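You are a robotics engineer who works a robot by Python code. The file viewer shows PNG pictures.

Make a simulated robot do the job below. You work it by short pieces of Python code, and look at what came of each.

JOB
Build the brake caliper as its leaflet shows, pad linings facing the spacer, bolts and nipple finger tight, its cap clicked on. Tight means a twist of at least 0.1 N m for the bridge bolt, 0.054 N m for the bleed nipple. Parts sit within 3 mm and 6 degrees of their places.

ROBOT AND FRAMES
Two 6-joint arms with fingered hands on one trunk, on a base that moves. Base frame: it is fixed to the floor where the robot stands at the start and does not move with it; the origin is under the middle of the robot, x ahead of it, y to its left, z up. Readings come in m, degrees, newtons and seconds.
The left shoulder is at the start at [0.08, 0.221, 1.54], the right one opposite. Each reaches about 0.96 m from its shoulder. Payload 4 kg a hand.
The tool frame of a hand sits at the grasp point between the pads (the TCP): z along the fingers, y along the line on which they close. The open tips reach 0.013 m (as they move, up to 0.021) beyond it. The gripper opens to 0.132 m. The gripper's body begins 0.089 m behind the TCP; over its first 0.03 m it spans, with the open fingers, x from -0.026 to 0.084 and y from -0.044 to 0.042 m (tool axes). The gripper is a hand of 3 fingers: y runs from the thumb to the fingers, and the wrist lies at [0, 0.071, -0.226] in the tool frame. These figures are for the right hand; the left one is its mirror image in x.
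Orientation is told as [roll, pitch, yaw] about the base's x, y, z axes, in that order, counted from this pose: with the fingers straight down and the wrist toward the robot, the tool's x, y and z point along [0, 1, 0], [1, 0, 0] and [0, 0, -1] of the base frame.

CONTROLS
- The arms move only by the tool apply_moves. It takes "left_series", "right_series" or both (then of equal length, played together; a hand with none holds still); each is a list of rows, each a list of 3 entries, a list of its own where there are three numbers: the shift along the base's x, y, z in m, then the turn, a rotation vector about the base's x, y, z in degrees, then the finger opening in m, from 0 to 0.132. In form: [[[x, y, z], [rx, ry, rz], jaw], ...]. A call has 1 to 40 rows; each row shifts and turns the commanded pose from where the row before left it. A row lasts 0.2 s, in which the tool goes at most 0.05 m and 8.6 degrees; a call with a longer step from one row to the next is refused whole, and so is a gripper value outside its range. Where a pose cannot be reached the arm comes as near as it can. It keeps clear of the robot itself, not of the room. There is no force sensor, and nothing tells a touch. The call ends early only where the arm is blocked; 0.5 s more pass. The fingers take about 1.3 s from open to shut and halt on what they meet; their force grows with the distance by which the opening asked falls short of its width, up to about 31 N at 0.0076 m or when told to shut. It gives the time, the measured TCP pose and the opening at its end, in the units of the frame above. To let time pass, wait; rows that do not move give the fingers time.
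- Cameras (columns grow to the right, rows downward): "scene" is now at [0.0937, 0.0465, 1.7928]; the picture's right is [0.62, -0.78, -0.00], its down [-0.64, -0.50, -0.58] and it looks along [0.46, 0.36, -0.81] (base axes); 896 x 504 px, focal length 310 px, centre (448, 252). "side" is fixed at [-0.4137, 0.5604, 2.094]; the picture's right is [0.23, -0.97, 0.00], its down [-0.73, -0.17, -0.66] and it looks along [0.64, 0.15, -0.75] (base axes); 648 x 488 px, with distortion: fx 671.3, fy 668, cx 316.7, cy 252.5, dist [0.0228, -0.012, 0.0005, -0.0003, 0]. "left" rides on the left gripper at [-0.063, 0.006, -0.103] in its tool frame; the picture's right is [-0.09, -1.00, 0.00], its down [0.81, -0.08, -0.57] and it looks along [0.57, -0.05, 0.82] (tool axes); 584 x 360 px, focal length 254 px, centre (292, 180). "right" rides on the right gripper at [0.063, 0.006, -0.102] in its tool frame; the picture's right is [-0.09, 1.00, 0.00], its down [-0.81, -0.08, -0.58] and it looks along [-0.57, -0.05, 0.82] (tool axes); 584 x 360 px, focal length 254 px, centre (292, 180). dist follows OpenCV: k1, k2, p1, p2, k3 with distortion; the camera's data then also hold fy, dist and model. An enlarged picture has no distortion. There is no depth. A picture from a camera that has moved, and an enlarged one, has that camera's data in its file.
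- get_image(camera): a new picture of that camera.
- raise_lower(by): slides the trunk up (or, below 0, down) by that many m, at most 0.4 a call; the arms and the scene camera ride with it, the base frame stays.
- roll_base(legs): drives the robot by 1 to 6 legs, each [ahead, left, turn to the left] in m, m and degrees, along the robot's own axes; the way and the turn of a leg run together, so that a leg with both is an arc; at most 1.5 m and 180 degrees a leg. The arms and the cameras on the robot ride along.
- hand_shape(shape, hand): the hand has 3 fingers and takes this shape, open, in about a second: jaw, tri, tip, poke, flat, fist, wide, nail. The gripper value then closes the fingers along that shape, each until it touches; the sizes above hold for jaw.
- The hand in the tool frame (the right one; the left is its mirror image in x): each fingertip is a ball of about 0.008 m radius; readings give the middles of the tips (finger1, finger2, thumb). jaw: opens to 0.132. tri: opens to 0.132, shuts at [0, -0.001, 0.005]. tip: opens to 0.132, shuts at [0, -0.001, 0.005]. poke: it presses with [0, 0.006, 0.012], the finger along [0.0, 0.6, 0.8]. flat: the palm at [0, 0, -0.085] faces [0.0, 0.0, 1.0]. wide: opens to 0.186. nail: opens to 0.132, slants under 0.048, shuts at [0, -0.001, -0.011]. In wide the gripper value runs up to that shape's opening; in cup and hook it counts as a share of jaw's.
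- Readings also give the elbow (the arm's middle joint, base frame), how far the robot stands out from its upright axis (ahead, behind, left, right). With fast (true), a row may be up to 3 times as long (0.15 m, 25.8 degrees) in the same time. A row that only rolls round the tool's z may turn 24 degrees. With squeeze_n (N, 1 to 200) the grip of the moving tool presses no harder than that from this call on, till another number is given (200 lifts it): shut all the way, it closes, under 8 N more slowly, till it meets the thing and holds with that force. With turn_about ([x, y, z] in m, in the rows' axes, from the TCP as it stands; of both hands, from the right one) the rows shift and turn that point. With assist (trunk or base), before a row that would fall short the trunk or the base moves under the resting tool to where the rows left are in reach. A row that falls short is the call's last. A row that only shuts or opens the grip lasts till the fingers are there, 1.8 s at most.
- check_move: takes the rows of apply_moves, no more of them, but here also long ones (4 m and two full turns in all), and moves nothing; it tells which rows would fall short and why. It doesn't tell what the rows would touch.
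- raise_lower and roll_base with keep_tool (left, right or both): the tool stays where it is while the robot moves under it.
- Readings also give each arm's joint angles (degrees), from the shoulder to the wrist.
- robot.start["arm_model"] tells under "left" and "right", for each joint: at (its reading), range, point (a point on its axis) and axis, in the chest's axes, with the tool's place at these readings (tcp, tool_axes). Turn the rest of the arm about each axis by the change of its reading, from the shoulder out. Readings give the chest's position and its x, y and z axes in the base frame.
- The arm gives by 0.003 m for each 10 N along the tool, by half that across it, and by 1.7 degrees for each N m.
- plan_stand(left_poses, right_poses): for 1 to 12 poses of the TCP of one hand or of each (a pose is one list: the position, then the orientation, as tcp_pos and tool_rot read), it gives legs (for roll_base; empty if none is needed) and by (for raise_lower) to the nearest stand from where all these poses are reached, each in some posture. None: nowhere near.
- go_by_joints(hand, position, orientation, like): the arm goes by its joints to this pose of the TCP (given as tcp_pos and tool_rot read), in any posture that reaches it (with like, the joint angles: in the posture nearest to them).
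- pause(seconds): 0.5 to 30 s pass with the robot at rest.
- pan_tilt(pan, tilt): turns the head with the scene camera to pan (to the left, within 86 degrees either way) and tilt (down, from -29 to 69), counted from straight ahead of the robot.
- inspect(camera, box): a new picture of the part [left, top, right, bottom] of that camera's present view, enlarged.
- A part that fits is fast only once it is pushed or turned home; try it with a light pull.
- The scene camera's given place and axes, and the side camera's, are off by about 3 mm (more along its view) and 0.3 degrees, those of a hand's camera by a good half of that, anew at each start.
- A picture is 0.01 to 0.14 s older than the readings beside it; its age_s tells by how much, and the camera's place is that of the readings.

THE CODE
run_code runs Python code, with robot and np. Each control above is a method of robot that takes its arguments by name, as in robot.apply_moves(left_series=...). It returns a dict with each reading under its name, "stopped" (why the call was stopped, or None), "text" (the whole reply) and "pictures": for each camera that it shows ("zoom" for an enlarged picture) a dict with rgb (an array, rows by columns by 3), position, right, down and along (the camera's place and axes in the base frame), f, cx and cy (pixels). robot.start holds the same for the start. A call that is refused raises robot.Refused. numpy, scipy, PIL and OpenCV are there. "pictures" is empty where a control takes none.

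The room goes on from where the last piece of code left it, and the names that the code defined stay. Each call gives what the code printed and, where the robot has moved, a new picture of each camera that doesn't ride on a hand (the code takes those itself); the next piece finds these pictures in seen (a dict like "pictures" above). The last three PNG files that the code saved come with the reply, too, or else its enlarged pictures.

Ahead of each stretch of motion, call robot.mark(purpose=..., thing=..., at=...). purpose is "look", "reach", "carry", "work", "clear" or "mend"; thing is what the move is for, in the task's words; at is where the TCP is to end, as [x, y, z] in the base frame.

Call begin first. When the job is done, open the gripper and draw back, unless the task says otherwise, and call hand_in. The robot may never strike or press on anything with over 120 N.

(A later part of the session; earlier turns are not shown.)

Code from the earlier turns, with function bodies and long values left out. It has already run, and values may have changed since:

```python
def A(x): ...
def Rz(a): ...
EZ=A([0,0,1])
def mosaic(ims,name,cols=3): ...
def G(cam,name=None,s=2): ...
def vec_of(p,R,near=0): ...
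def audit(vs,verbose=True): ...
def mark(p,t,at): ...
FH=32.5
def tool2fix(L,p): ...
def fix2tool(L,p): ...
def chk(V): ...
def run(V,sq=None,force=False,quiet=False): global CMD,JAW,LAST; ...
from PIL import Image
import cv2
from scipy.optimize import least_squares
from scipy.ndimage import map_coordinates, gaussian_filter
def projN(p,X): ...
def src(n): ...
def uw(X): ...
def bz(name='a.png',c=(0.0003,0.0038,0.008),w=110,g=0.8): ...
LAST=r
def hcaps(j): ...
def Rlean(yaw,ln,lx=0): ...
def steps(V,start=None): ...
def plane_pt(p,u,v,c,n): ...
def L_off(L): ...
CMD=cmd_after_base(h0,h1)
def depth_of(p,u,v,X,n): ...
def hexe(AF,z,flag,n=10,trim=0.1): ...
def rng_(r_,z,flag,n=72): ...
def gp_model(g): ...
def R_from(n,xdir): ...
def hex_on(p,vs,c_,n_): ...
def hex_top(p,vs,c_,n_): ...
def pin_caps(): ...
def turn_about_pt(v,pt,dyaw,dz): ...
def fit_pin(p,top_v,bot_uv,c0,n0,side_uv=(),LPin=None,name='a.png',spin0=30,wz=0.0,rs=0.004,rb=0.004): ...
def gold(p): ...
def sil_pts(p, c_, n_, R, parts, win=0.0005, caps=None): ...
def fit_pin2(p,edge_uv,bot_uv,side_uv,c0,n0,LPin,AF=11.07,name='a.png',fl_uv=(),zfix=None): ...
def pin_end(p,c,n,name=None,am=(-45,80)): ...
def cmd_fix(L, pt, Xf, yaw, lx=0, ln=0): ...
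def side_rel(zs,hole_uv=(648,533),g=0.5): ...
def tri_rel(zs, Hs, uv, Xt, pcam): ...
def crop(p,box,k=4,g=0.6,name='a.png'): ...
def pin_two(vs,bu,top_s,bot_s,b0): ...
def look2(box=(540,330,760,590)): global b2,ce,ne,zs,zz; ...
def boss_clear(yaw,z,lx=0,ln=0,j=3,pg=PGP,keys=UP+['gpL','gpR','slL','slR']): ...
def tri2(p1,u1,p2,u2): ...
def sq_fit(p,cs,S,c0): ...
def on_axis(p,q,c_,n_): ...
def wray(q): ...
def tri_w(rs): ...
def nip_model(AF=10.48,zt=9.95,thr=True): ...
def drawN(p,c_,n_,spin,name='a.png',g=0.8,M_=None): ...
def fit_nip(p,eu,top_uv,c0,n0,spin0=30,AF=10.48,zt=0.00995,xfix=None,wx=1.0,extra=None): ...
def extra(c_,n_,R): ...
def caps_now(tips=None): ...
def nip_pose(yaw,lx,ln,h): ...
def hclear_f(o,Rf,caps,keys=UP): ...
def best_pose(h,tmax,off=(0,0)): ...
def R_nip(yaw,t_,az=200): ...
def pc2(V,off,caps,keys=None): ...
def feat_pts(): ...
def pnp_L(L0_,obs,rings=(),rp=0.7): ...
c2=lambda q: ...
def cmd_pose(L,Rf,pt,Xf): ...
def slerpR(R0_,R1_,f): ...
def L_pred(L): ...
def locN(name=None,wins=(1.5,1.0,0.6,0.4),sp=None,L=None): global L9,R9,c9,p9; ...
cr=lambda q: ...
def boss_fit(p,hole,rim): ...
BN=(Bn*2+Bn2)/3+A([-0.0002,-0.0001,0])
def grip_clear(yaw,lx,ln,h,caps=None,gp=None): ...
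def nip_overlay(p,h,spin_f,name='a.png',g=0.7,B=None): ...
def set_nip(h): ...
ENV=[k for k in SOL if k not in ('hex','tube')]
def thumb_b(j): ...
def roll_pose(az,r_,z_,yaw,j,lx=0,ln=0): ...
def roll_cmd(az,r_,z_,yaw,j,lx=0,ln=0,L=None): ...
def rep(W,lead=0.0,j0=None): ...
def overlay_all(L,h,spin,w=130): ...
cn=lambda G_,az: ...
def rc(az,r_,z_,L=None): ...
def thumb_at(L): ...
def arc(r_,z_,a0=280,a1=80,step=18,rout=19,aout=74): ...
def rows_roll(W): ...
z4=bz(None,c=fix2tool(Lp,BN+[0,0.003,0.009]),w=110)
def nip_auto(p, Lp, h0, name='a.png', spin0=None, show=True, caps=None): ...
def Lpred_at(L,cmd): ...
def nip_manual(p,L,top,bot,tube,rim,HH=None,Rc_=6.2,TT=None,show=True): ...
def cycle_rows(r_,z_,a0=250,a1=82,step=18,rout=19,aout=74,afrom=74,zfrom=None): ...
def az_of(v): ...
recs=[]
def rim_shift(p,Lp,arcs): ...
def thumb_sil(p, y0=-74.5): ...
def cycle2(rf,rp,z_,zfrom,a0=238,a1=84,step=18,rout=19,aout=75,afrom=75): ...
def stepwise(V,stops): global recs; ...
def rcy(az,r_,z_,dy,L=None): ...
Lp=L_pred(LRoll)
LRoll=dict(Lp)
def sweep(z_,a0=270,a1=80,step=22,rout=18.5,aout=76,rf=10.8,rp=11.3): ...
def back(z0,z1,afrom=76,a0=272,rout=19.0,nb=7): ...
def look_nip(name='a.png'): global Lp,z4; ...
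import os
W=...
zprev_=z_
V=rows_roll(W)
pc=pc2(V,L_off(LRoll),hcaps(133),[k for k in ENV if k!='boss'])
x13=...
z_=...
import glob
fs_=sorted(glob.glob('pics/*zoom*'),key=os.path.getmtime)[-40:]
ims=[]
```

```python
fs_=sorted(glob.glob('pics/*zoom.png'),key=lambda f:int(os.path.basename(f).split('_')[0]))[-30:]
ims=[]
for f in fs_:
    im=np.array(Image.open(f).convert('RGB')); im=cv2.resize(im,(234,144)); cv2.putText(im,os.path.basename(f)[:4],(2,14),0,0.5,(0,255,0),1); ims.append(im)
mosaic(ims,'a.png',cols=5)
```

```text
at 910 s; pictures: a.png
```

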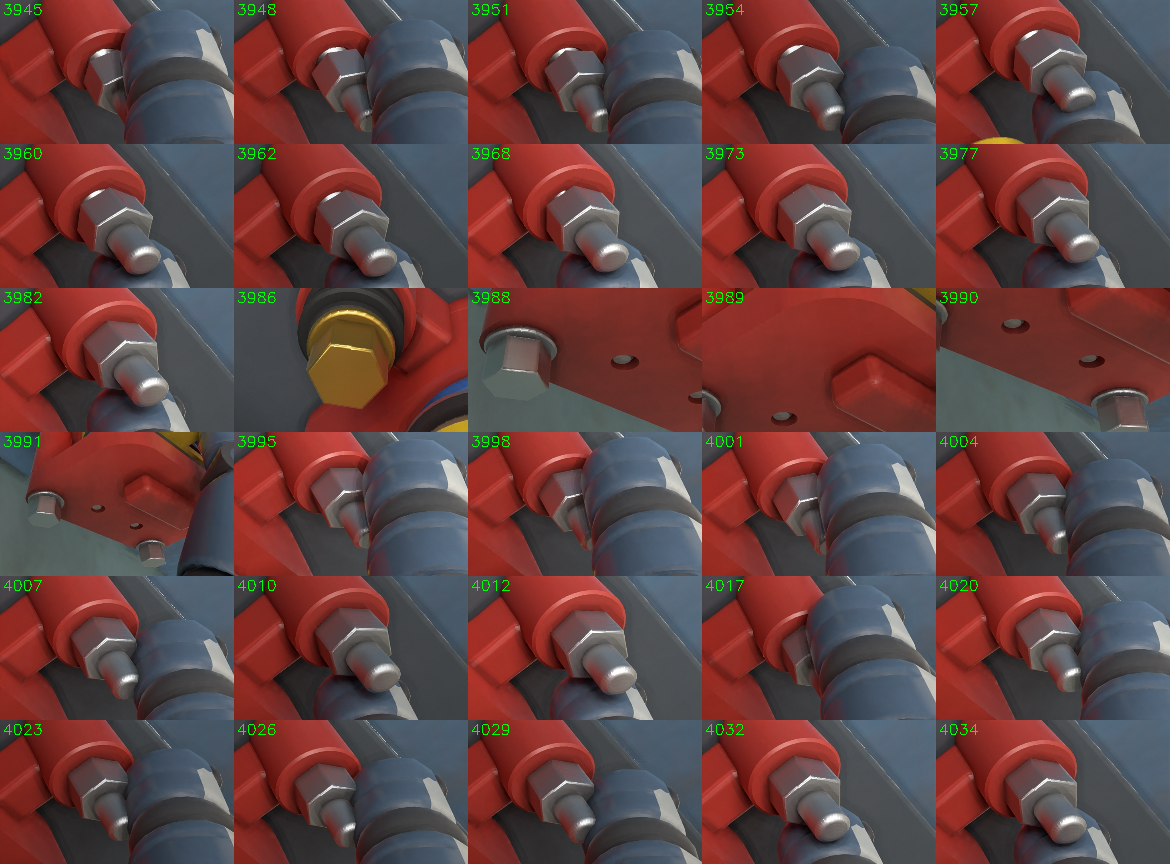

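```python
import json
print(json.load(open('pics/4034_zoom.json'))); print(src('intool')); print({k:v for k,v in z4.items() if k!='rgb'})
def ld(n_): return cv2.resize(np.array(Image.open('pics/%d_zoom.png'%n_).convert('RGB')),None,fx=2,fy=2,interpolation=cv2.INTER_CUBIC)
def gmag(im): im=gaussian_filter(im.astype(np.float32),(1.2,1.2,0)); return np.minimum(np.sqrt(sum(g_**2 for c in range(3) for g_ in np.gradient(im[:,:,c]))),10).astype(np.float32)
ref=gmag(ld(4034)); boxes={'rimtop':(380,95,690,170),'rimleft':(235,200,335,400),'tip':(575,565,760,630),'tipR':(700,470,765,600)}
for n_ in (3968,3973,3977,3982,4012,4034):
    g_=gmag(ld(n_)); out={}
    for k,(l,t,r_,b_) in boxes.items():
        m=cv2.matchTemplate(g_[max(t-70,0):b_+70,l-70:r_+130],ref[t:b_,l:r_],cv2.TM_CCOEFF_NORMED); j,i=np.unravel_index(m.argmax(),m.shape)
        sx=0.5*(m[j,i-1]-m[j,i+1])/(m[j,i-1]-2*m[j,i]+m[j,i+1]); sy=0.5*(m[j-1,i]-m[j+1,i])/(m[j-1,i]-2*m[j,i]+m[j+1,i]); out[k]=np.round([i+sx-70,j+sy-(t-max(t-70,0)),m.max()],2)
    print(n_,out)
```

```text
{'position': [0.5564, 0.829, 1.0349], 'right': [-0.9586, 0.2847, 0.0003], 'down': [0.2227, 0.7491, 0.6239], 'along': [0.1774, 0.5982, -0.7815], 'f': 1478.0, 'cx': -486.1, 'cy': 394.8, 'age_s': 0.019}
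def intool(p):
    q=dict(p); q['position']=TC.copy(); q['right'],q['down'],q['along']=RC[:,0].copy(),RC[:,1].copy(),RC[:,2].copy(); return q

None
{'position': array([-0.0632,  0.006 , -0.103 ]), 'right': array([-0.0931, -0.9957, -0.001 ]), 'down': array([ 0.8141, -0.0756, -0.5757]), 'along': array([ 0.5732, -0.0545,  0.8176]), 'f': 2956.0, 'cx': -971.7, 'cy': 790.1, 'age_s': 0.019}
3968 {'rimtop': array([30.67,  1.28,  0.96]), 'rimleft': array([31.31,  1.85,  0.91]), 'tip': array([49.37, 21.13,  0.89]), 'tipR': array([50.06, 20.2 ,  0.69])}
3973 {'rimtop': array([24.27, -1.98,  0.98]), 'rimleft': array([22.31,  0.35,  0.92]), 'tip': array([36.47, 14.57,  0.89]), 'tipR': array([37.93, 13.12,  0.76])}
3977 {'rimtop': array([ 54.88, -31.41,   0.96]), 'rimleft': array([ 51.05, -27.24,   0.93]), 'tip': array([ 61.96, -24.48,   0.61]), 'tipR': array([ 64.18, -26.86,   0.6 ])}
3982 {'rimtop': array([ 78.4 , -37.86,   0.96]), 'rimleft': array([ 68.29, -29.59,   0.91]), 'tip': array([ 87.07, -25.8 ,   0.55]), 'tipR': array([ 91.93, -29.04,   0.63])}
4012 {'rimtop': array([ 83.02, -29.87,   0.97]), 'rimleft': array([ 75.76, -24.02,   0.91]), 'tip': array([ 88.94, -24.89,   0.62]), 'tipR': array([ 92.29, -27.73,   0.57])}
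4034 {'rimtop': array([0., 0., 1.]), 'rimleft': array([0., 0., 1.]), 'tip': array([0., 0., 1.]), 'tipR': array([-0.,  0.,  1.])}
at 910 s; pictures: none, as the robot has not moved
```

```python
Lref=dict(Lp); Lref['p']=Lp['p']-A([x13[0],x13[1],0])/1000; ne_=Lref['R'].T@EZ
boxes={'rimtop':((430,95,690,170),(560,117),0.0),'rimleft':((235,200,335,400),(268,310),0.0),'web':((120,215,215,320),(170,268),-0.002),'foot':((70,90,150,170),(96,128),-0.0198),'rimR':((650,130,720,290),(698,215),-0.0003),'tip':((575,565,760,630),(650,617),0.0183),'tipR':((700,470,765,600),(750,540),0.0183)}
X3={k:plane_pt(z4,*v[1],fix2tool(Lref,BN+[0,0,v[2]]),ne_) for k,v in boxes.items()}
for n_ in (3962,3968,3973,3977,3982,4012,4010,4032,4034):
    g_=gmag(ld(n_)); J=json.load(open('pics/%d_zoom.json'%n_)); p_=dict(z4); p_['cx']=J['cx']*2+0.5; p_['cy']=J['cy']*2+0.5; p_['f']=J['f']*2; obs={}
    for k,((l,t,r_,b_),uv,_) in boxes.items():
        l0=max(l-70,0); t0=max(t-70,0); m=cv2.matchTemplate(g_[t0:b_+70,l0:r_+130],ref[t:b_,l:r_],cv2.TM_CCOEFF_NORMED); j,i=np.unravel_index(m[1:-1,1:-1].argmax(),m[1:-1,1:-1].shape); j+=1;i+=1
        sx=0.5*(m[j,i-1]-m[j,i+1])/(m[j,i-1]-2*m[j,i]+m[j,i+1]); sy=0.5*(m[j-1,i]-m[j+1,i])/(m[j-1,i]-2*m[j,i]+m[j+1,i]); obs[k]=A(uv)+[i+sx-(l-l0),j+sy-(t-t0)]
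    s=least_squares(lambda x:np.concatenate([projN(p_,(X3[k]+x[:3]/1000+(ne_*x[3]/1000 if k.startswith('tip') else 0))[None])[0]-obs[k] for k in boxes]),np.zeros(4),loss='soft_l1',f_scale=0.5)
    print(n_,'shift',s.x[:3].round(2),'dh %.2f'%s.x[3],'rms %.2f'%np.sqrt(np.mean(s.fun**2)))
```

```text
3962 shift [-0.17 -1.21  1.57] dh 2.16 rms 0.55
3968 shift [-0.57 -1.07  1.13] dh 1.57 rms 0.61
3973 shift [-0.58 -0.53  0.53] dh 0.96 rms 0.43
3977 shift [-1.94 -1.03 -0.05] dh 0.26 rms 1.09
3982 shift [-2.46 -1.68 -1.32] dh 0.02 rms 1.44
4012 shift [-2.28 -1.66 -0.92] dh -0.11 rms 1.28
4010 shift [-2.31 -1.6  -1.03] dh -0.14 rms 1.21
4032 shift [-0.01  0.02 -0.01] dh 0.00 rms 0.17
4034 shift [-0.  0. -0.] dh 0.00 rms 0.00
at 910 s; pictures: none, as the robot has not moved
```

```python
HN=0.0092; set_nip(HN); L9=dict(Lref); L9['cmd']=CMD.copy(); L9['p']=Lp['p']-A([0.0006,0,0])
print(vec_of(L9['p']*1000,L9['R'],CMD[5]-FH).round(2)); Rq=Rz(-(CMD[5]-FH))@L9['R']; print('lean',np.degrees((L9['R'].T@EZ)[:2]).round(1))
def W_grip(yaw,j,h,lx=-2,ln=-3,dy=0,dx=0):
    # nipple axis at the grip point, h above the boss
    Rf=Rlean(yaw-FH,ln,lx); o=(BN+[0,0,h/1000])*1000-Rf@A([0.0+dx,4.6+dy,4.5]); tb=o+Rf@thumb_b(j)-BN*1000*[1,1,0]
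    return (np.degrees(np.arctan2(tb[1],tb[0]))%360,np.hypot(*tb[:2]),tb[2],yaw,j,lx,ln)
W=[(84,21,3.0,-25,128,0,-3),(92,23,3.6,-31,116,0,-3),(98,24,4.0,-38,101,0,-3),(100,25,4.2,-45,86,0,-3),(100,25,4.2,-52,71,-0.5,-3),(99,25,4.2,-58,57,-1,-3),(96,25,4.2,-63,44,-1.5,-3),(91,24,4.0,-66,33,-2,-3),W_grip(-67,24,10.2,dy=-2.5)]
print(np.round(W[-1],1))
for ld in (0,0.6,-0.6): print(ld,rep(W,ld))
V=np.array([roll_cmd(*w) for w in W]); print(steps(V),audit(V),chk(V))
for y in (-60,-64,-68,-75,-80,-83,-86): print(y,rep([W_grip(y,3,7.9)],j0=3),'|',rep([W_grip(y,3,7.9,ln=-5,lx=0)],j0=3))
```

```text
[  3.18 -42.6    6.22   1.6   -2.71 -55.26]
lean [3.1 0.2]
[ 79.4  21.8   3.8 -67.   24.   -2.   -3. ]
0 5.5t-bos/5.6t 7.4t-bos/7.7t 2.5f2-slR/8.7t -3.3f2-slR/9.8t 6.1f2-slR/9.9t 9.5t-bos/9.9t 9.6t-bos/9.9t 7.9f2-bod/8.9t 2.5f2-bod/6.6t
0.6 3.5t-bos/2.8t 4.4t-bos/3.6t -2.0f2-slR/4.3t -5.0f2-slR/5.3t 6.2t-bos/5.7t 6.5t-bos/6.1t 7.0t-bos/6.7t 6.6t-bos/6.3t 2.5f2-bod/6.6t
-0.6 6.2t-bos/6.5t 10.2t-bos/11.0t 6.9f2-ear/13.2t -0.6f2-slR/14.3t 6.0f2-slR/14.4t 13.1t-bos/14.0t 12.8f2-bod/13.7t 9.0f2-bod/12.1t 3.0f2-bod/9.3t
(np.float64(0.0133), np.float64(7.04)) {'joint': (18.592, 0), 'elbow': (45.993, 0), 'leaf': (0.041, 8), 'camleaf': (0.069, 6), 'post': (0.098, 1), 'wall': (0.031, 0)} ok
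-60 -1.5f1-bos/-1.4t | -2.1f1-bos/-1.4t
-64 -1.5f1-bos/-1.4t | -2.1f1-bos/-1.4t
-68 -1.5f1-bos/-1.4t | -2.1f1-bos/-1.4t
-75 -1.5f1-bos/-1.4t | -2.1f1-bos/-1.4t
-80 -1.4f1-bos/-1.4t | -2.0f1-bos/-1.4t
-83 -1.4f1-bos/-1.4t | -2.0f1-bos/-1.4t
-86 -1.4f1-bos/-1.4t | -2.0f1-bos/-1.4t
at 910 s; pictures: scene, side
```

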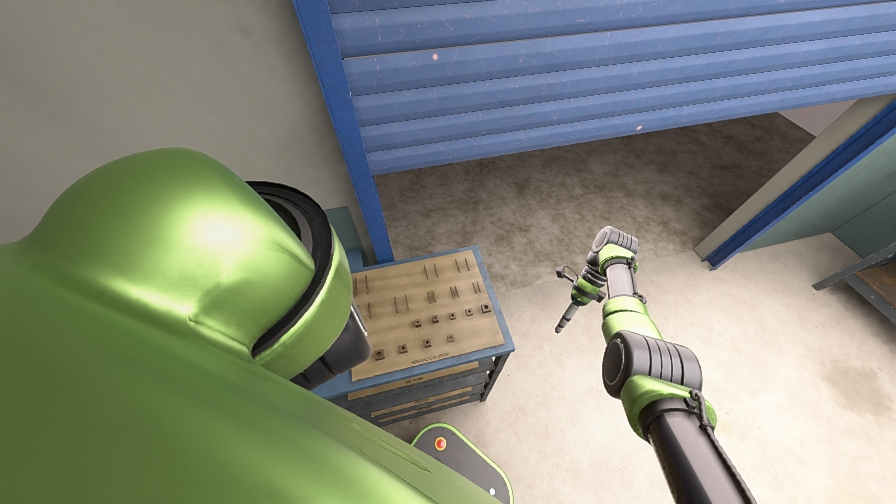

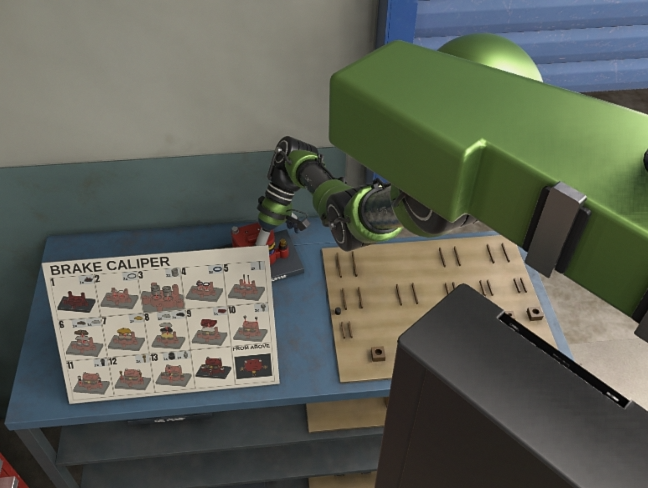

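```python
W=[(84,21,3.0,-26,132,0,-3),(92,23,3.6,-33.5,129,0,-3),(98,24,4.0,-41.5,122,0,-3),(100,25,4.2,-49.5,110,0,-2.5),(100,25,4.2,-56.5,95,-0.5,-2),(100,25,4.2,-62,79,-1,-1.5),(99,25,4.2,-65,63,-1.5,-1),(96,25,4.2,-67,48,-2,-0.5),(90,24,4.0,-68,35,-2.5,0),W_grip(-68,25,10.4,dy=-2.0,dx=0.8,lx=-3,ln=0)]
print(np.round(W[-1],1))
for ld in (0,0.6,-0.6): print(ld,rep(W,ld))
V=np.array([roll_cmd(*w) for w in W]); print(steps(V),audit(V),chk(V))
ENV2=[k for k in ENV if k!='boss']
for y in (-60,-64,-68,-75,-80,-83,-86):
    out=[]
    for lx,ln in ((-3,0),(-1,-2),(-3,-2)):
        cl=hclear_f(*roll_pose(*W_grip(y,3,8.2,lx=lx,ln=ln)),hcaps(3),ENV2); k=min(cl,key=cl.get); out.append((round(float(cl[k]),1),k))
    print(y,out)
```

```text
[ 80.5  22.8   3.5 -68.   25.   -3.    0. ]
0 5.5t-bos/5.6t 7.4t-bos/7.7t 8.5t-bos/8.8t 9.5t-bos/9.9t 9.5t-bos/9.9t 9.6t-bos/10.0t 9.6t-bos/10.0t 9.6t-bos/9.9t 8.7t-bos/8.9t 3.5f2-bod/7.5f2
0.6 4.9t-bos/4.8t 5.9t-bos/5.7t 5.7t-bos/5.2t 5.9t-bos/5.4t 5.8t-bos/5.2t 6.0t-bos/5.4t 6.3t-bos/5.7t 6.7t-bos/6.3t 6.4t-bos/6.0t 3.5f2-bod/7.5f2
-0.6 5.5t-bos/5.6t 8.1t-bos/8.5t 10.2t-bos/10.9t 12.6t-bos/13.5t 13.4t-bos/14.3t 13.6t-bos/14.6t 13.6t-bos/14.5t 13.3t-bos/14.3t 11.3t-bod/12.7t 4.2f2-bod/10.1f2
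(np.float64(0.013), np.float64(8.02)) {'joint': (18.806, 0), 'elbow': (46.573, 0), 'leaf': (0.041, 9), 'camleaf': (0.069, 7), 'post': (0.089, 1), 'wall': (0.032, 0)} ok
-60 [(-1.0, ('f2', 'body')), (-1.0, ('f2', 'body')), (-0.9, ('f2', 'body'))]
-64 [(-0.5, ('f2', 'body')), (-0.5, ('f2', 'body')), (-0.4, ('f2', 'body'))]
-68 [(0.1, ('f2', 'body')), (0.1, ('f2', 'body')), (0.1, ('f2', 'body'))]
-75 [(1.2, ('f2', 'body')), (1.2, ('f2', 'body')), (1.2, ('f2', 'body'))]
-80 [(1.9, ('tp', 'bridge')), (2.1, ('f2', 'body')), (2.1, ('f2', 'body'))]
-83 [(-0.6, ('tp', 'bridge')), (0.6, ('tp', 'bridge')), (0.8, ('tp', 'bridge'))]
-86 [(-3.2, ('tp', 'bridge')), (-1.9, ('tp', 'bridge')), (-1.7, ('tp', 'bridge'))]
at 910 s; pictures: scene, side
```

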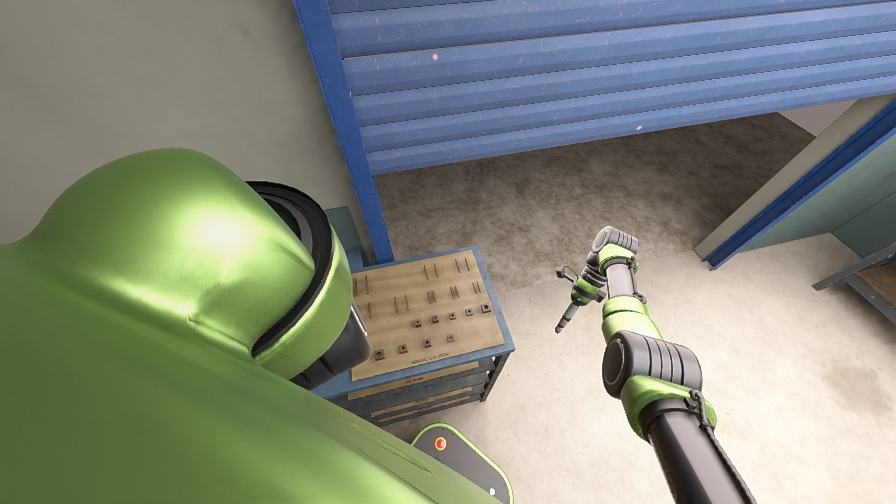

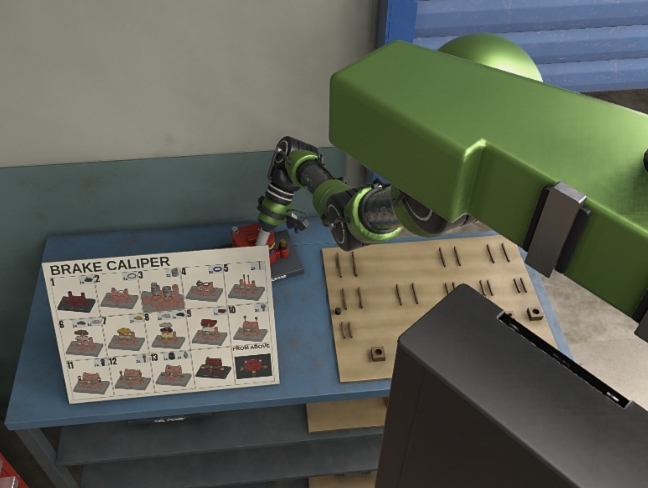

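```python
mark('reach','bleed nipple',V[-1]); r=run(V,sq=14); print(LAST['left_fingertips'])
Lp=L_pred(L9); z4=bz('a.png',c=fix2tool(Lp,BN+[0,0,0.007]),w=100,g=0.7); L_before=dict(L9)
L_,b_=rim_shift(z4,Lp,(130,230)); print(b_); locN('b.png',L=L_,wins=(1.5,1.0,0.6,0.4)); print('nipple top in tool',(fix2tool(L9,BN+[0,0,HN])*1000).round(2))
```

```text
t 913.0 stop None | tcp [0.5138 0.9097 0.9381] tilt [-2.47 -1.35] yaw -67.49 | meas-cmd mm [ 4.  -1.6 -3.8] [-0.06 -0.29  0.2 ] | open 0.0345 trunk 1.5799
[[-0.0119, 0.026, 0.005], [0.0121, 0.0262, 0.0043], [-0.0003, -0.0273, 0.0058]]
(np.float64(1006.2811878892526), np.float64(-2.55), np.float64(-0.25000000000000006))
part at [ 41.6   -2.46 -36.47] a [ 0.9829 -0.1843 -0.0057] up [ 0.0027  0.0453 -0.999 ] n 288 inl 205 med 0.061 g [18.8  24.15  1.88  9.97  4.45  3.53 12.  ]
tool [ -41.45    3.71    8.76   -2.58    0.33 -100.63] vs pred [-0.36  0.03  0.21]
nipple top in tool [-1.31  3.25  5.91]
at 913 s; pictures: scene, side, a.png, b.png
```

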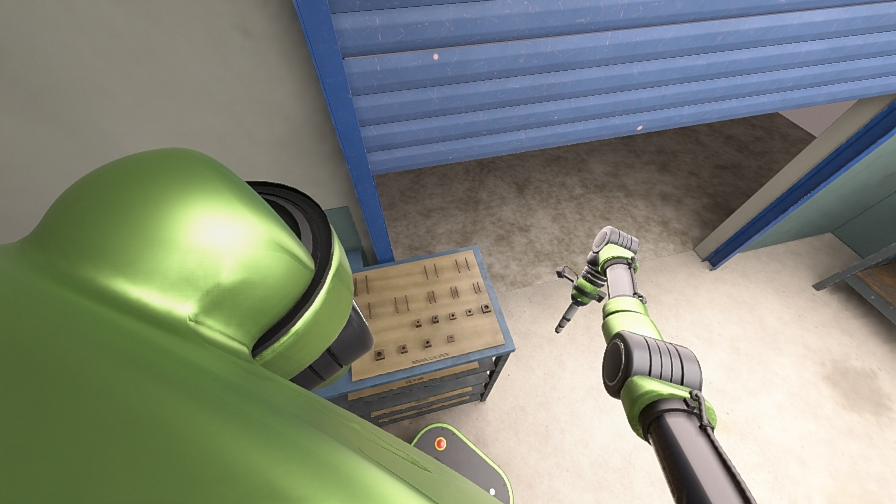

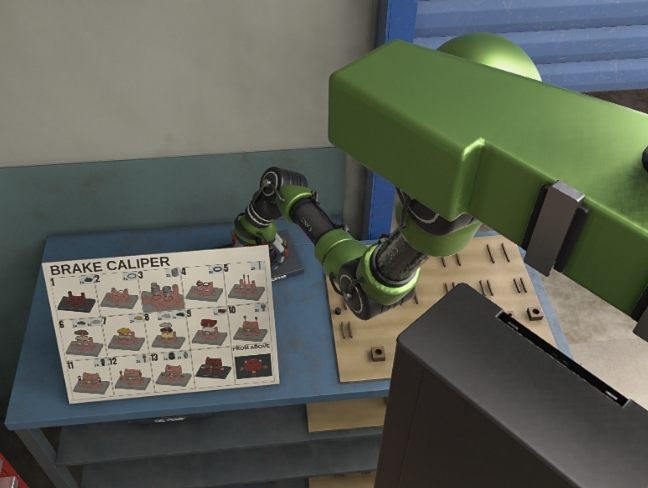

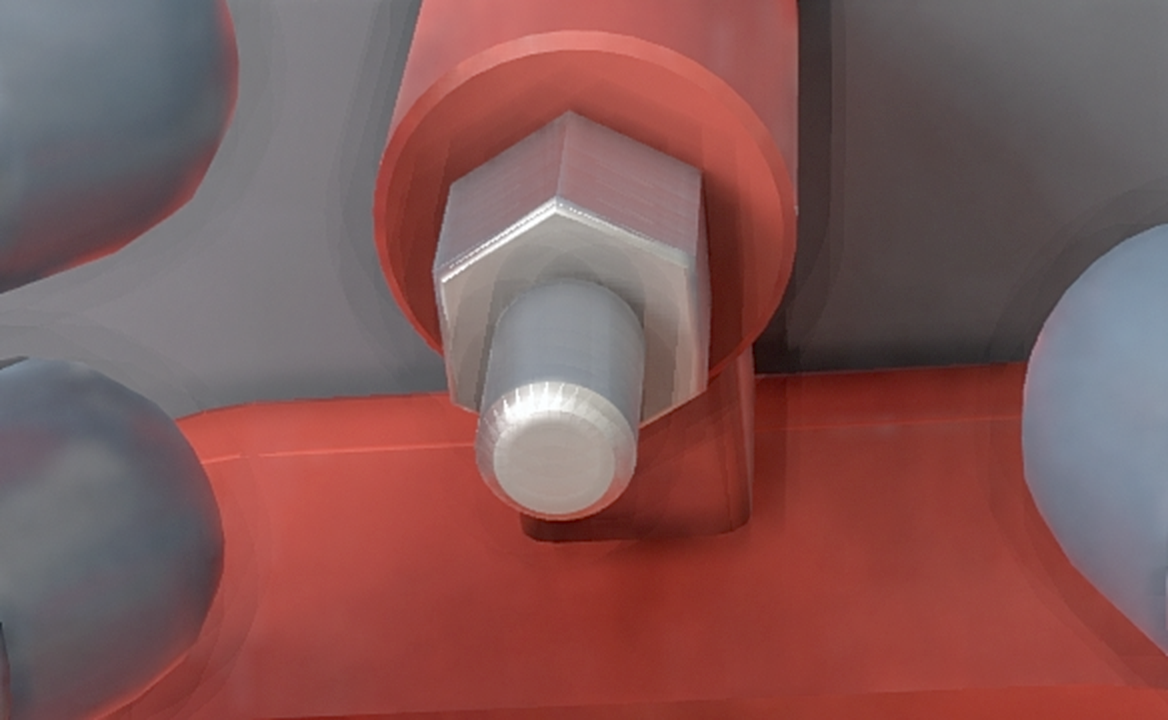

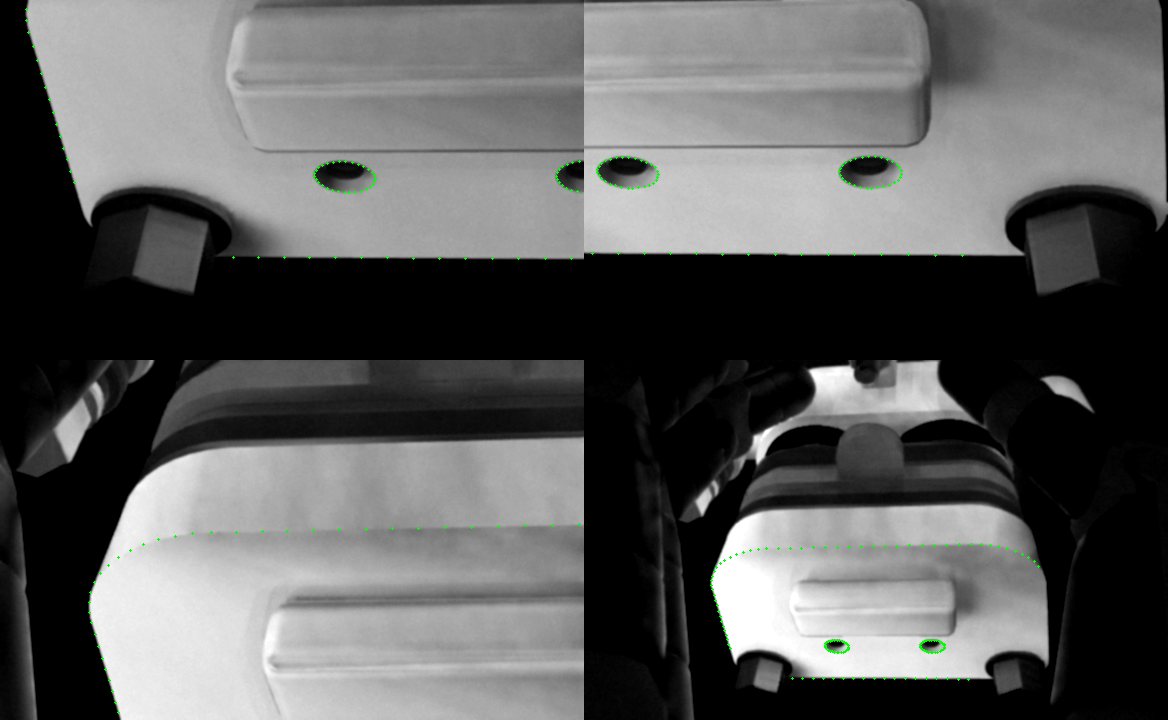

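```python
x14=nip_manual(z4,L9,[(557,200),(690,260),(701,393),(452,402),(438,274)],[(570,111),(701,170),(451,186)],(553,465),[(389,190),(422,117),(490,66),(575,50),(660,66),(733,117),(777,195)])
BN2=BN+np.r_[x14[:2],0]/1000; Lg=dict(L9)
def grip_cmd(yaw,h,j,lx=-2.5,ln=-1.0,gy=4.4,L=None,B=None):
    Rf=Rlean(yaw-FH,ln,lx); return np.r_[cmd_pose(Lg if L is None else L,Rf,A([0.0,gy/1000,0.0045]),(BN2 if B is None else B)+[0,0,h/1000]),j]
V=np.array([grip_cmd(-67,h,j) for h,j in ((9.8,0.020),(8.9,0.013),(8.3,0.008),(8.0,0.003))]+[grip_cmd(-67,8.0,0.0)]); print((V[:,:3]-CMD[:3]).round(4),chk(V))
mark('work','bleed nipple',V[-1]); r=run(V,sq=14,force=True); print(LAST['left_fingertips'])
locN(L=L_pred(Lg)); print('nipple top in tool',(fix2tool(L9,BN2+[0,0,HN])*1000).round(2)); z4=bz('a.png',c=fix2tool(L9,BN+[0,0,0.009]),w=100,g=0.7)
```

```text
off [-0.18  0.07] h 9.04 spin 29.1 hexH 8.43 tube 10.39 rms 0.07
[[-0.0019  0.0004 -0.0009]
 [-0.0019  0.0004 -0.0018]
 [-0.0019  0.0004 -0.0024]
 [-0.0019  0.0004 -0.0027]
 [-0.0019  0.0004 -0.0027]] ok
t 915.8 stop None | tcp [0.511  0.9102 0.9359] tilt [-1.89 -1.91] yaw -66.48 | meas-cmd mm [ 3.1 -1.5 -3.4] [ 0.08 -0.07  0.11] | open 0.009 trunk 1.5799
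[[-0.011, 0.0094, 0.0046], [0.0113, 0.0114, 0.0036], [0.0003, -0.007, 0.0011]]
part at [ 47.37  -0.88 -36.85] a [ 0.9852 -0.1714 -0.005 ] up [ 0.0025  0.0435 -0.999 ] n 149 inl 79 med 0.115 g [18.8  24.15  1.88  9.97  4.45  3.53 12.  ]
tool [-46.9    5.76   8.3   -2.48   0.28 -99.88] vs pred [-4.04  0.65  2.2 ]
nipple top in tool [4.18 4.31 5.5 ]
at 916 s; pictures: scene, side, a.png
```

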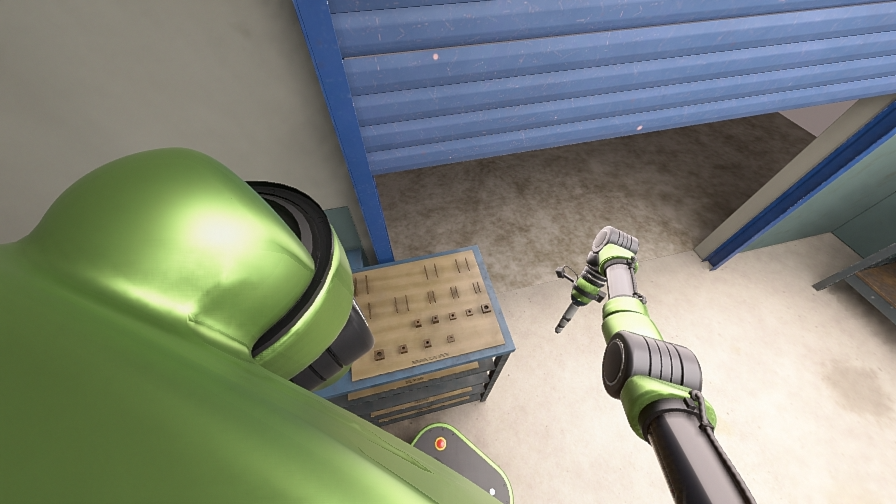

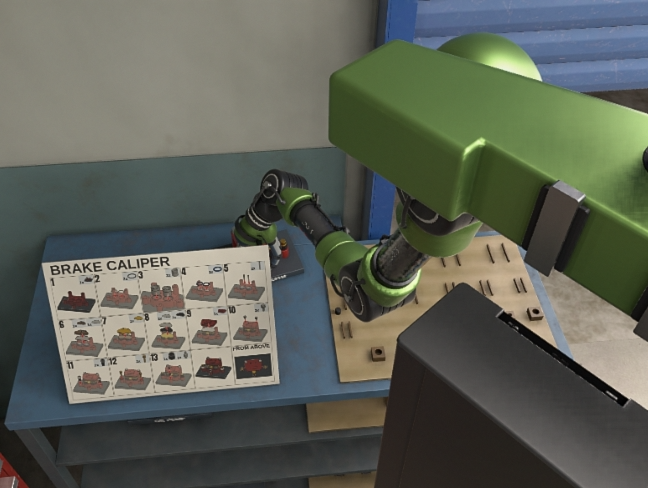

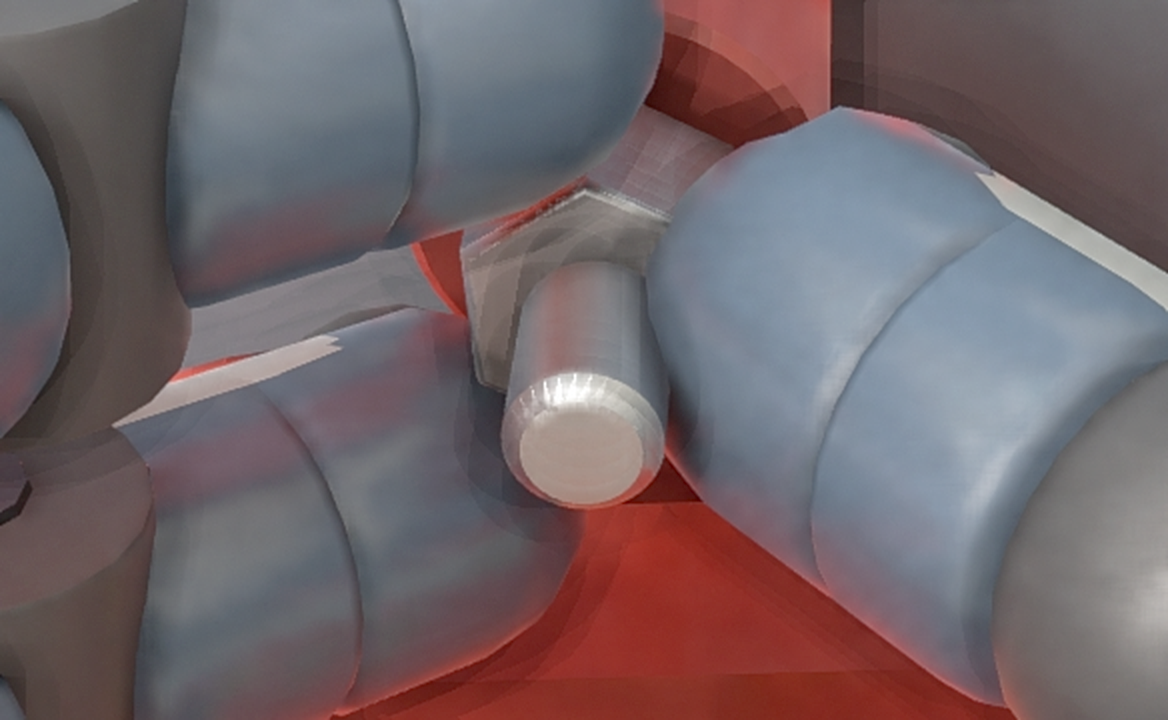

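```python
Lp=L_pred(Lg); cc=lambda az,h,R_=6.2: BN2+A([R_*np.cos(np.radians(az)),R_*np.sin(np.radians(az)),h])/1000
L1=pnp_L(Lp,[(z4,(586,187),cc(179,9.0),1),(z4,(463,254),cc(239,9.0),1),(z4,(482,384),cc(299,9.0),1),(z4,(582,455),BN2+[0,0,0.0193],1)],[(z4,[(668,31),(730,56),(780,97)],BN2,0.0089,1)],rp=0.15)
print(((L1['p']-Lp['p'])*1000).round(2)); locN('b.png',L=L1,wins=(1.5,1.0,0.6,0.4)); print('nipple top in tool',(fix2tool(L9,BN2+[0,0,HN])*1000).round(2),(fix2tool(L1,BN2+[0,0,HN])*1000).round(2))
for t_ in LAST['left_fingertips']: X=(tool2fix(L9,A(t_)+[0.0004,0.0013,0])-BN2)*1000; print('r %.1f az %.0f h %.1f'%(np.hypot(*X[:2]),np.degrees(np.arctan2(X[1],X[0]))%360,X[2]))
```

```text
tool [-42.56   4.19   4.38  -2.64  -0.57 -99.55] res [0.12 0.13 0.06 0.04 0.02 0.02 0.11 0.05 0.07 0.03 0.09 0.02 0.05 0.04 0.11 0.01 0.   0.02]
[ 0.3  -0.92 -1.72]
part at [ 43.84  -1.24 -39.13] a [ 0.9851 -0.1716  0.0087] up [ 0.0164  0.0436 -0.9989] n 223 inl 151 med 0.067 g [18.8  24.15  1.88  9.97  4.45  3.53 12.  ]
tool [-42.96   4.59   5.45  -2.62  -0.5  -99.87] vs pred [-0.4   0.4   1.07]
nipple top in tool [0.07 3.95 2.63] [-0.4   3.67  1.54]
r 12.6 az 203 h 7.3
r 14.6 az 313 h 8.8
r 9.7 az 77 h 10.3
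at 916 s; pictures: b.png
```

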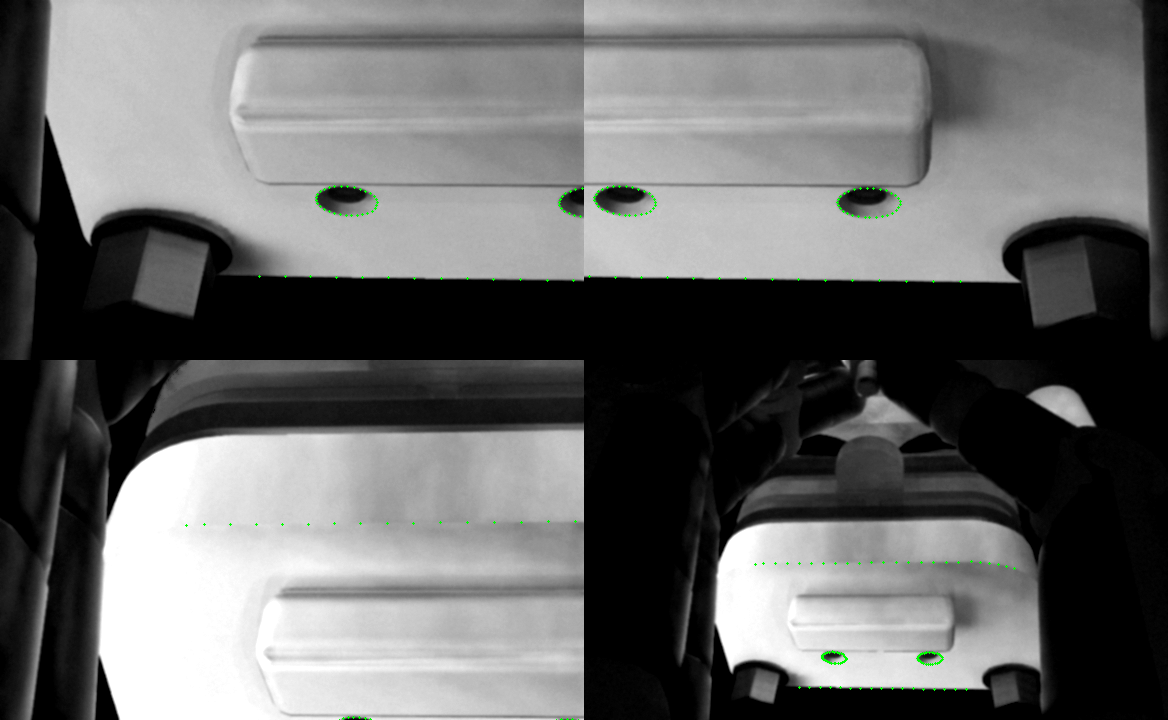

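```python
import builtins
try:
    print(len(CELLS))
except Exception as e: print(e)
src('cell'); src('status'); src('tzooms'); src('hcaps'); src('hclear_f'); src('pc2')
z=bz('a.png',c=(0.0,0.004,0.004),w=130)
p=G('left','b.png')
```

```text
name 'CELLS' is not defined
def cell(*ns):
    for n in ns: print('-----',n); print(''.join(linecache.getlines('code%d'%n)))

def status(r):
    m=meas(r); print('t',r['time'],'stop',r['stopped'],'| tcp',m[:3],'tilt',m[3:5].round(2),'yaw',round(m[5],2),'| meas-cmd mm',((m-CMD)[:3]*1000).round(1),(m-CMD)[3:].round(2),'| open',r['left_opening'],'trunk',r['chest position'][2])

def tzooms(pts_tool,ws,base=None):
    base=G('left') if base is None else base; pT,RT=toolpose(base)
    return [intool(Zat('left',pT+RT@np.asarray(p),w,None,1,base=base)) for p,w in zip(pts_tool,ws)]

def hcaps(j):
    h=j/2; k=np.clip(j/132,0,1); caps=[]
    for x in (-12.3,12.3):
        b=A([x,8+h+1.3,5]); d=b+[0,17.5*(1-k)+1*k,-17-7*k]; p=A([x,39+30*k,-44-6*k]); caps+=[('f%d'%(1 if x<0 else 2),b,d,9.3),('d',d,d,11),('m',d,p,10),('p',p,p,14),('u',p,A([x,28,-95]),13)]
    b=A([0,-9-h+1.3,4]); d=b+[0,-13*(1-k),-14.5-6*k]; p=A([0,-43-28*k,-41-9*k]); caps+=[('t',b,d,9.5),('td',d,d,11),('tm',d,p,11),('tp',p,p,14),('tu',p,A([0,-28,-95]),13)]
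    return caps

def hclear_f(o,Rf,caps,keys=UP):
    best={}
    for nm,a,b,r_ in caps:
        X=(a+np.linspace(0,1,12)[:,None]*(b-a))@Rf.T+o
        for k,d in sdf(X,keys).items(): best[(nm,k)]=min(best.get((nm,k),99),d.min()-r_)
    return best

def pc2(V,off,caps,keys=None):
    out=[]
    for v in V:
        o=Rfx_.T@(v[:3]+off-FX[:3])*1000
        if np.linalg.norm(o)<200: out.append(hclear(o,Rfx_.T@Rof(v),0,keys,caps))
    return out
at 916 s; pictures: a.png, b.png
```

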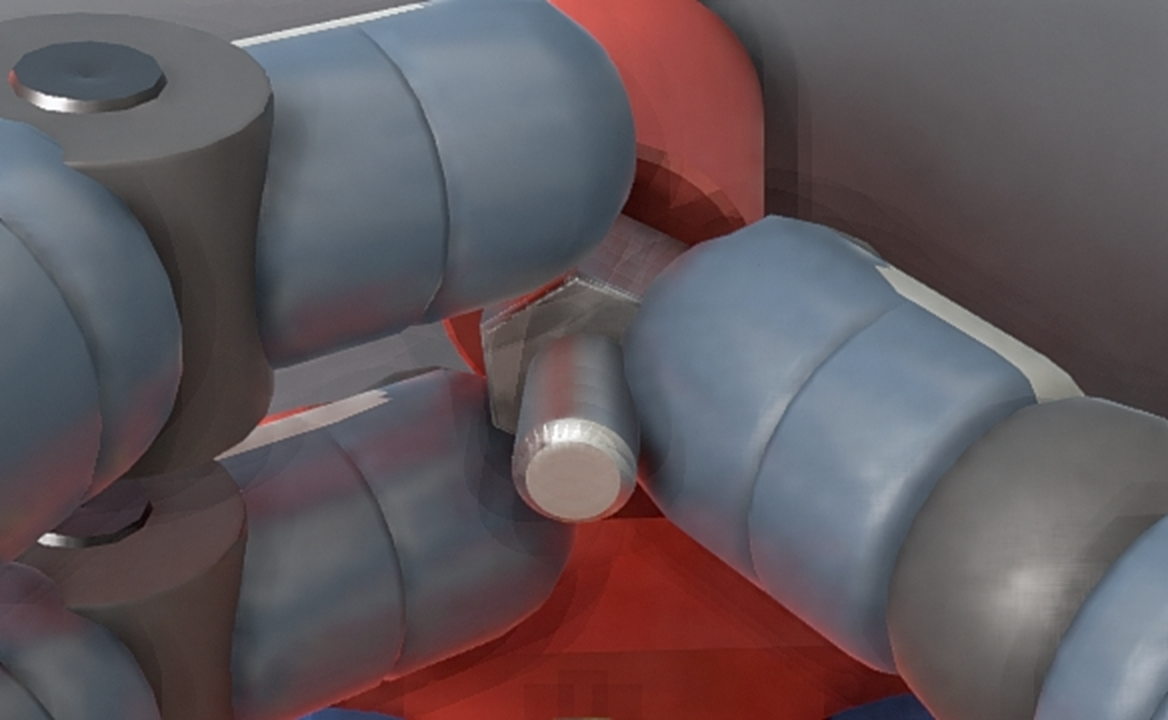

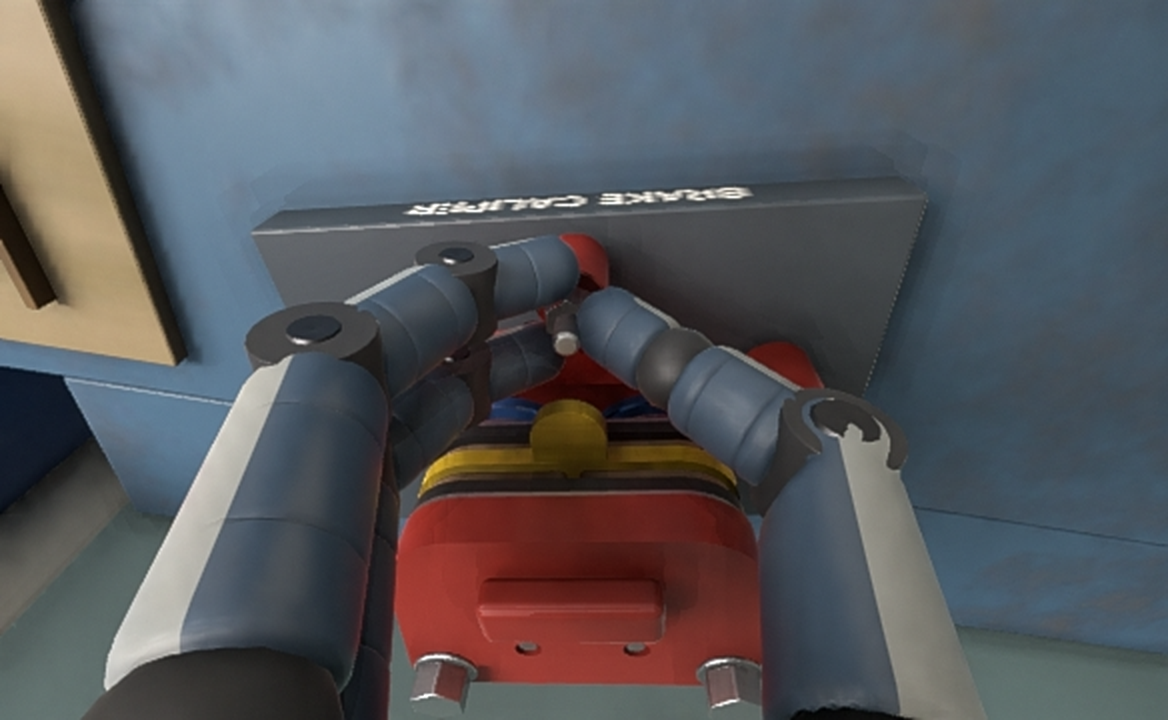

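```python
import linecache
ks=sorted(int(k[4:]) for k in linecache.cache if k.startswith('code') and k[4:].isdigit())
ENV2=[k for k in ENV if k!='boss']
for y in (-67,-72,-76,-80,-82,-83):
    out=[]
    for lx,ln in ((-2.5,-1),(-2.5,-2),(-1,-2)):
        cl=hclear_f(*roll_pose(*W_grip(y,3,8.0,lx=lx,ln=ln)),hcaps(3),ENV2); k=min(cl,key=cl.get); out.append((round(float(cl[k]),1),k))
    print(y,out)
V=np.array([grip_cmd(y,8.0,0.0,lx=lx,ln=ln) for y,lx,ln in ((-69,-2.5,-1.1),(-72.5,-2.3,-1.3),(-76,-2.1,-1.5),(-79,-1.9,-1.7),(-81,-1.8,-1.9),(-82,-1.7,-2.0))])
print((V[:,:3]-CMD[:3]).round(4),V[:,3:6].round(1),chk(V),audit(V))
z_before=bz(None,c=fix2tool(L9,BN+[0,0,0.009]),w=100,g=0.7); L_before=dict(L9)
```

```text
-67 [(-0.0, ('f2', 'body')), (-0.0, ('f2', 'body')), (-0.0, ('f2', 'body'))]
-72 [(0.7, ('f2', 'body')), (0.7, ('f2', 'body')), (0.7, ('f2', 'body'))]
-76 [(1.4, ('f2', 'body')), (1.4, ('f2', 'body')), (1.4, ('f2', 'body'))]
-80 [(2.1, ('f2', 'body')), (2.1, ('f2', 'body')), (2.1, ('f2', 'body'))]
-82 [(0.9, ('tp', 'bridge')), (1.6, ('tp', 'bridge')), (1.4, ('tp', 'bridge'))]
-83 [(0.0, ('tp', 'bridge')), (0.7, ('tp', 'bridge')), (0.5, ('tp', 'bridge'))]
[[ 0.0001  0.0001 -0.    ]
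 [ 0.0004  0.0001  0.    ]
 [ 0.0006  0.0002  0.    ]
 [ 0.0009  0.0002  0.    ]
 [ 0.001   0.0003  0.0001]
 [ 0.0011  0.0003  0.0001]] [[ -2.   -1.9 -68.6]
 [ -1.9  -1.9 -72.1]
 [ -1.7  -1.9 -75.6]
 [ -1.6  -2.  -78.6]
 [ -1.5  -2.1 -80.6]
 [ -1.5  -2.2 -81.6]] ok {'joint': (31.077, 5), 'elbow': (71.455, 0), 'leaf': (0.032, 5), 'camleaf': (0.074, 2), 'post': (0.158, 0), 'wall': (0.127, 0)}
at 916 s; pictures: scene, side, 4070_zoom.png
```

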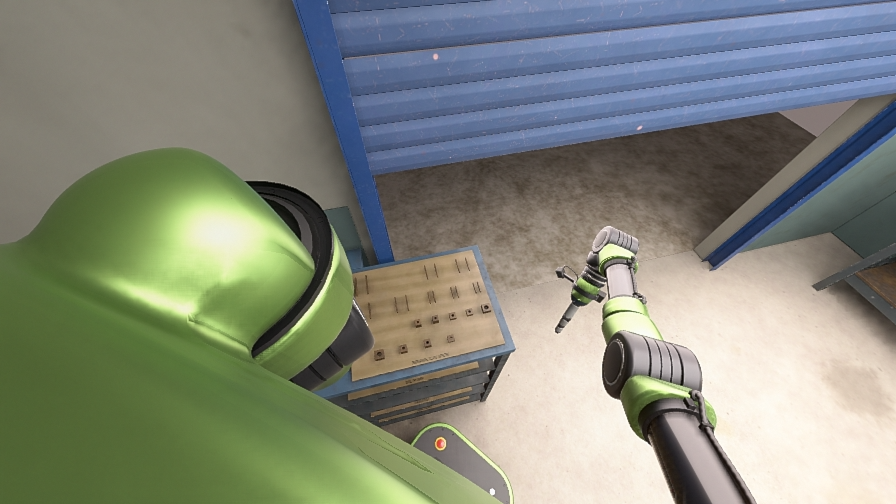

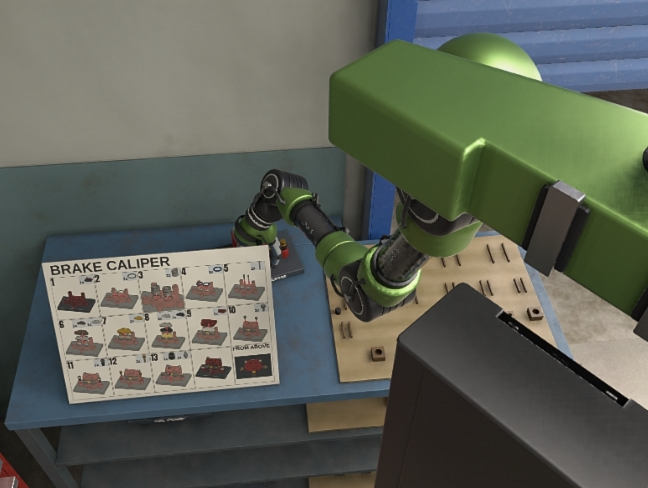

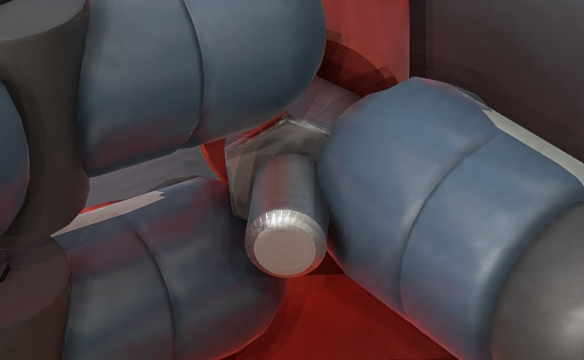

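```python
mark('work','bleed nipple',V[-1]); r=run(V,sq=14,force=True); print(LAST['left_fingertips'])
Lp=L_pred(L_before); z5=bz('a.png',c=fix2tool(Lp,BN+[0,0,0.009]),w=100,g=0.7)
locN('b.png',L=Lp,wins=(1.5,1.0,0.6,0.4)); print('nipple top in tool',(fix2tool(L9,BN2+[0,0,HN])*1000).round(2))
for t_ in LAST['left_fingertips']: X=(tool2fix(L9,A(t_)+[0.0004,0.0013,0])-BN2)*1000; print('r %.1f az %.0f h %.1f'%(np.hypot(*X[:2]),np.degrees(np.arctan2(X[1],X[0]))%360,X[2]))
```

```text
t 917.4 stop None | tcp [0.5109 0.9097 0.9352] tilt [-1.6  -2.07] yaw -81.17 | meas-cmd mm [ 1.9 -2.3 -4.1] [-0.15  0.08  0.43] | open 0.009 trunk 1.5799
[[-0.0119, 0.0098, 0.0048], [0.012, 0.0109, 0.0043], [0.0004, -0.0078, 0.0013]]
part at [ 41.11 -12.5  -38.76] a [ 0.9107 -0.4128  0.0145] up [ 0.0302  0.0315 -0.999 ] n 284 inl 216 med 0.048 g [18.8  24.15  1.88  9.97  4.45  3.53 12.  ]
tool [ -41.93    4.06    5.63   -2.36   -0.83 -114.37] vs pred [-0.03 -0.17  0.12]
nipple top in tool [-0.11  3.76  2.75]
r 13.5 az 189 h 7.0
r 15.1 az 302 h 8.3
r 10.3 az 61 h 10.4
at 917 s; pictures: scene, side, a.png, b.png
```

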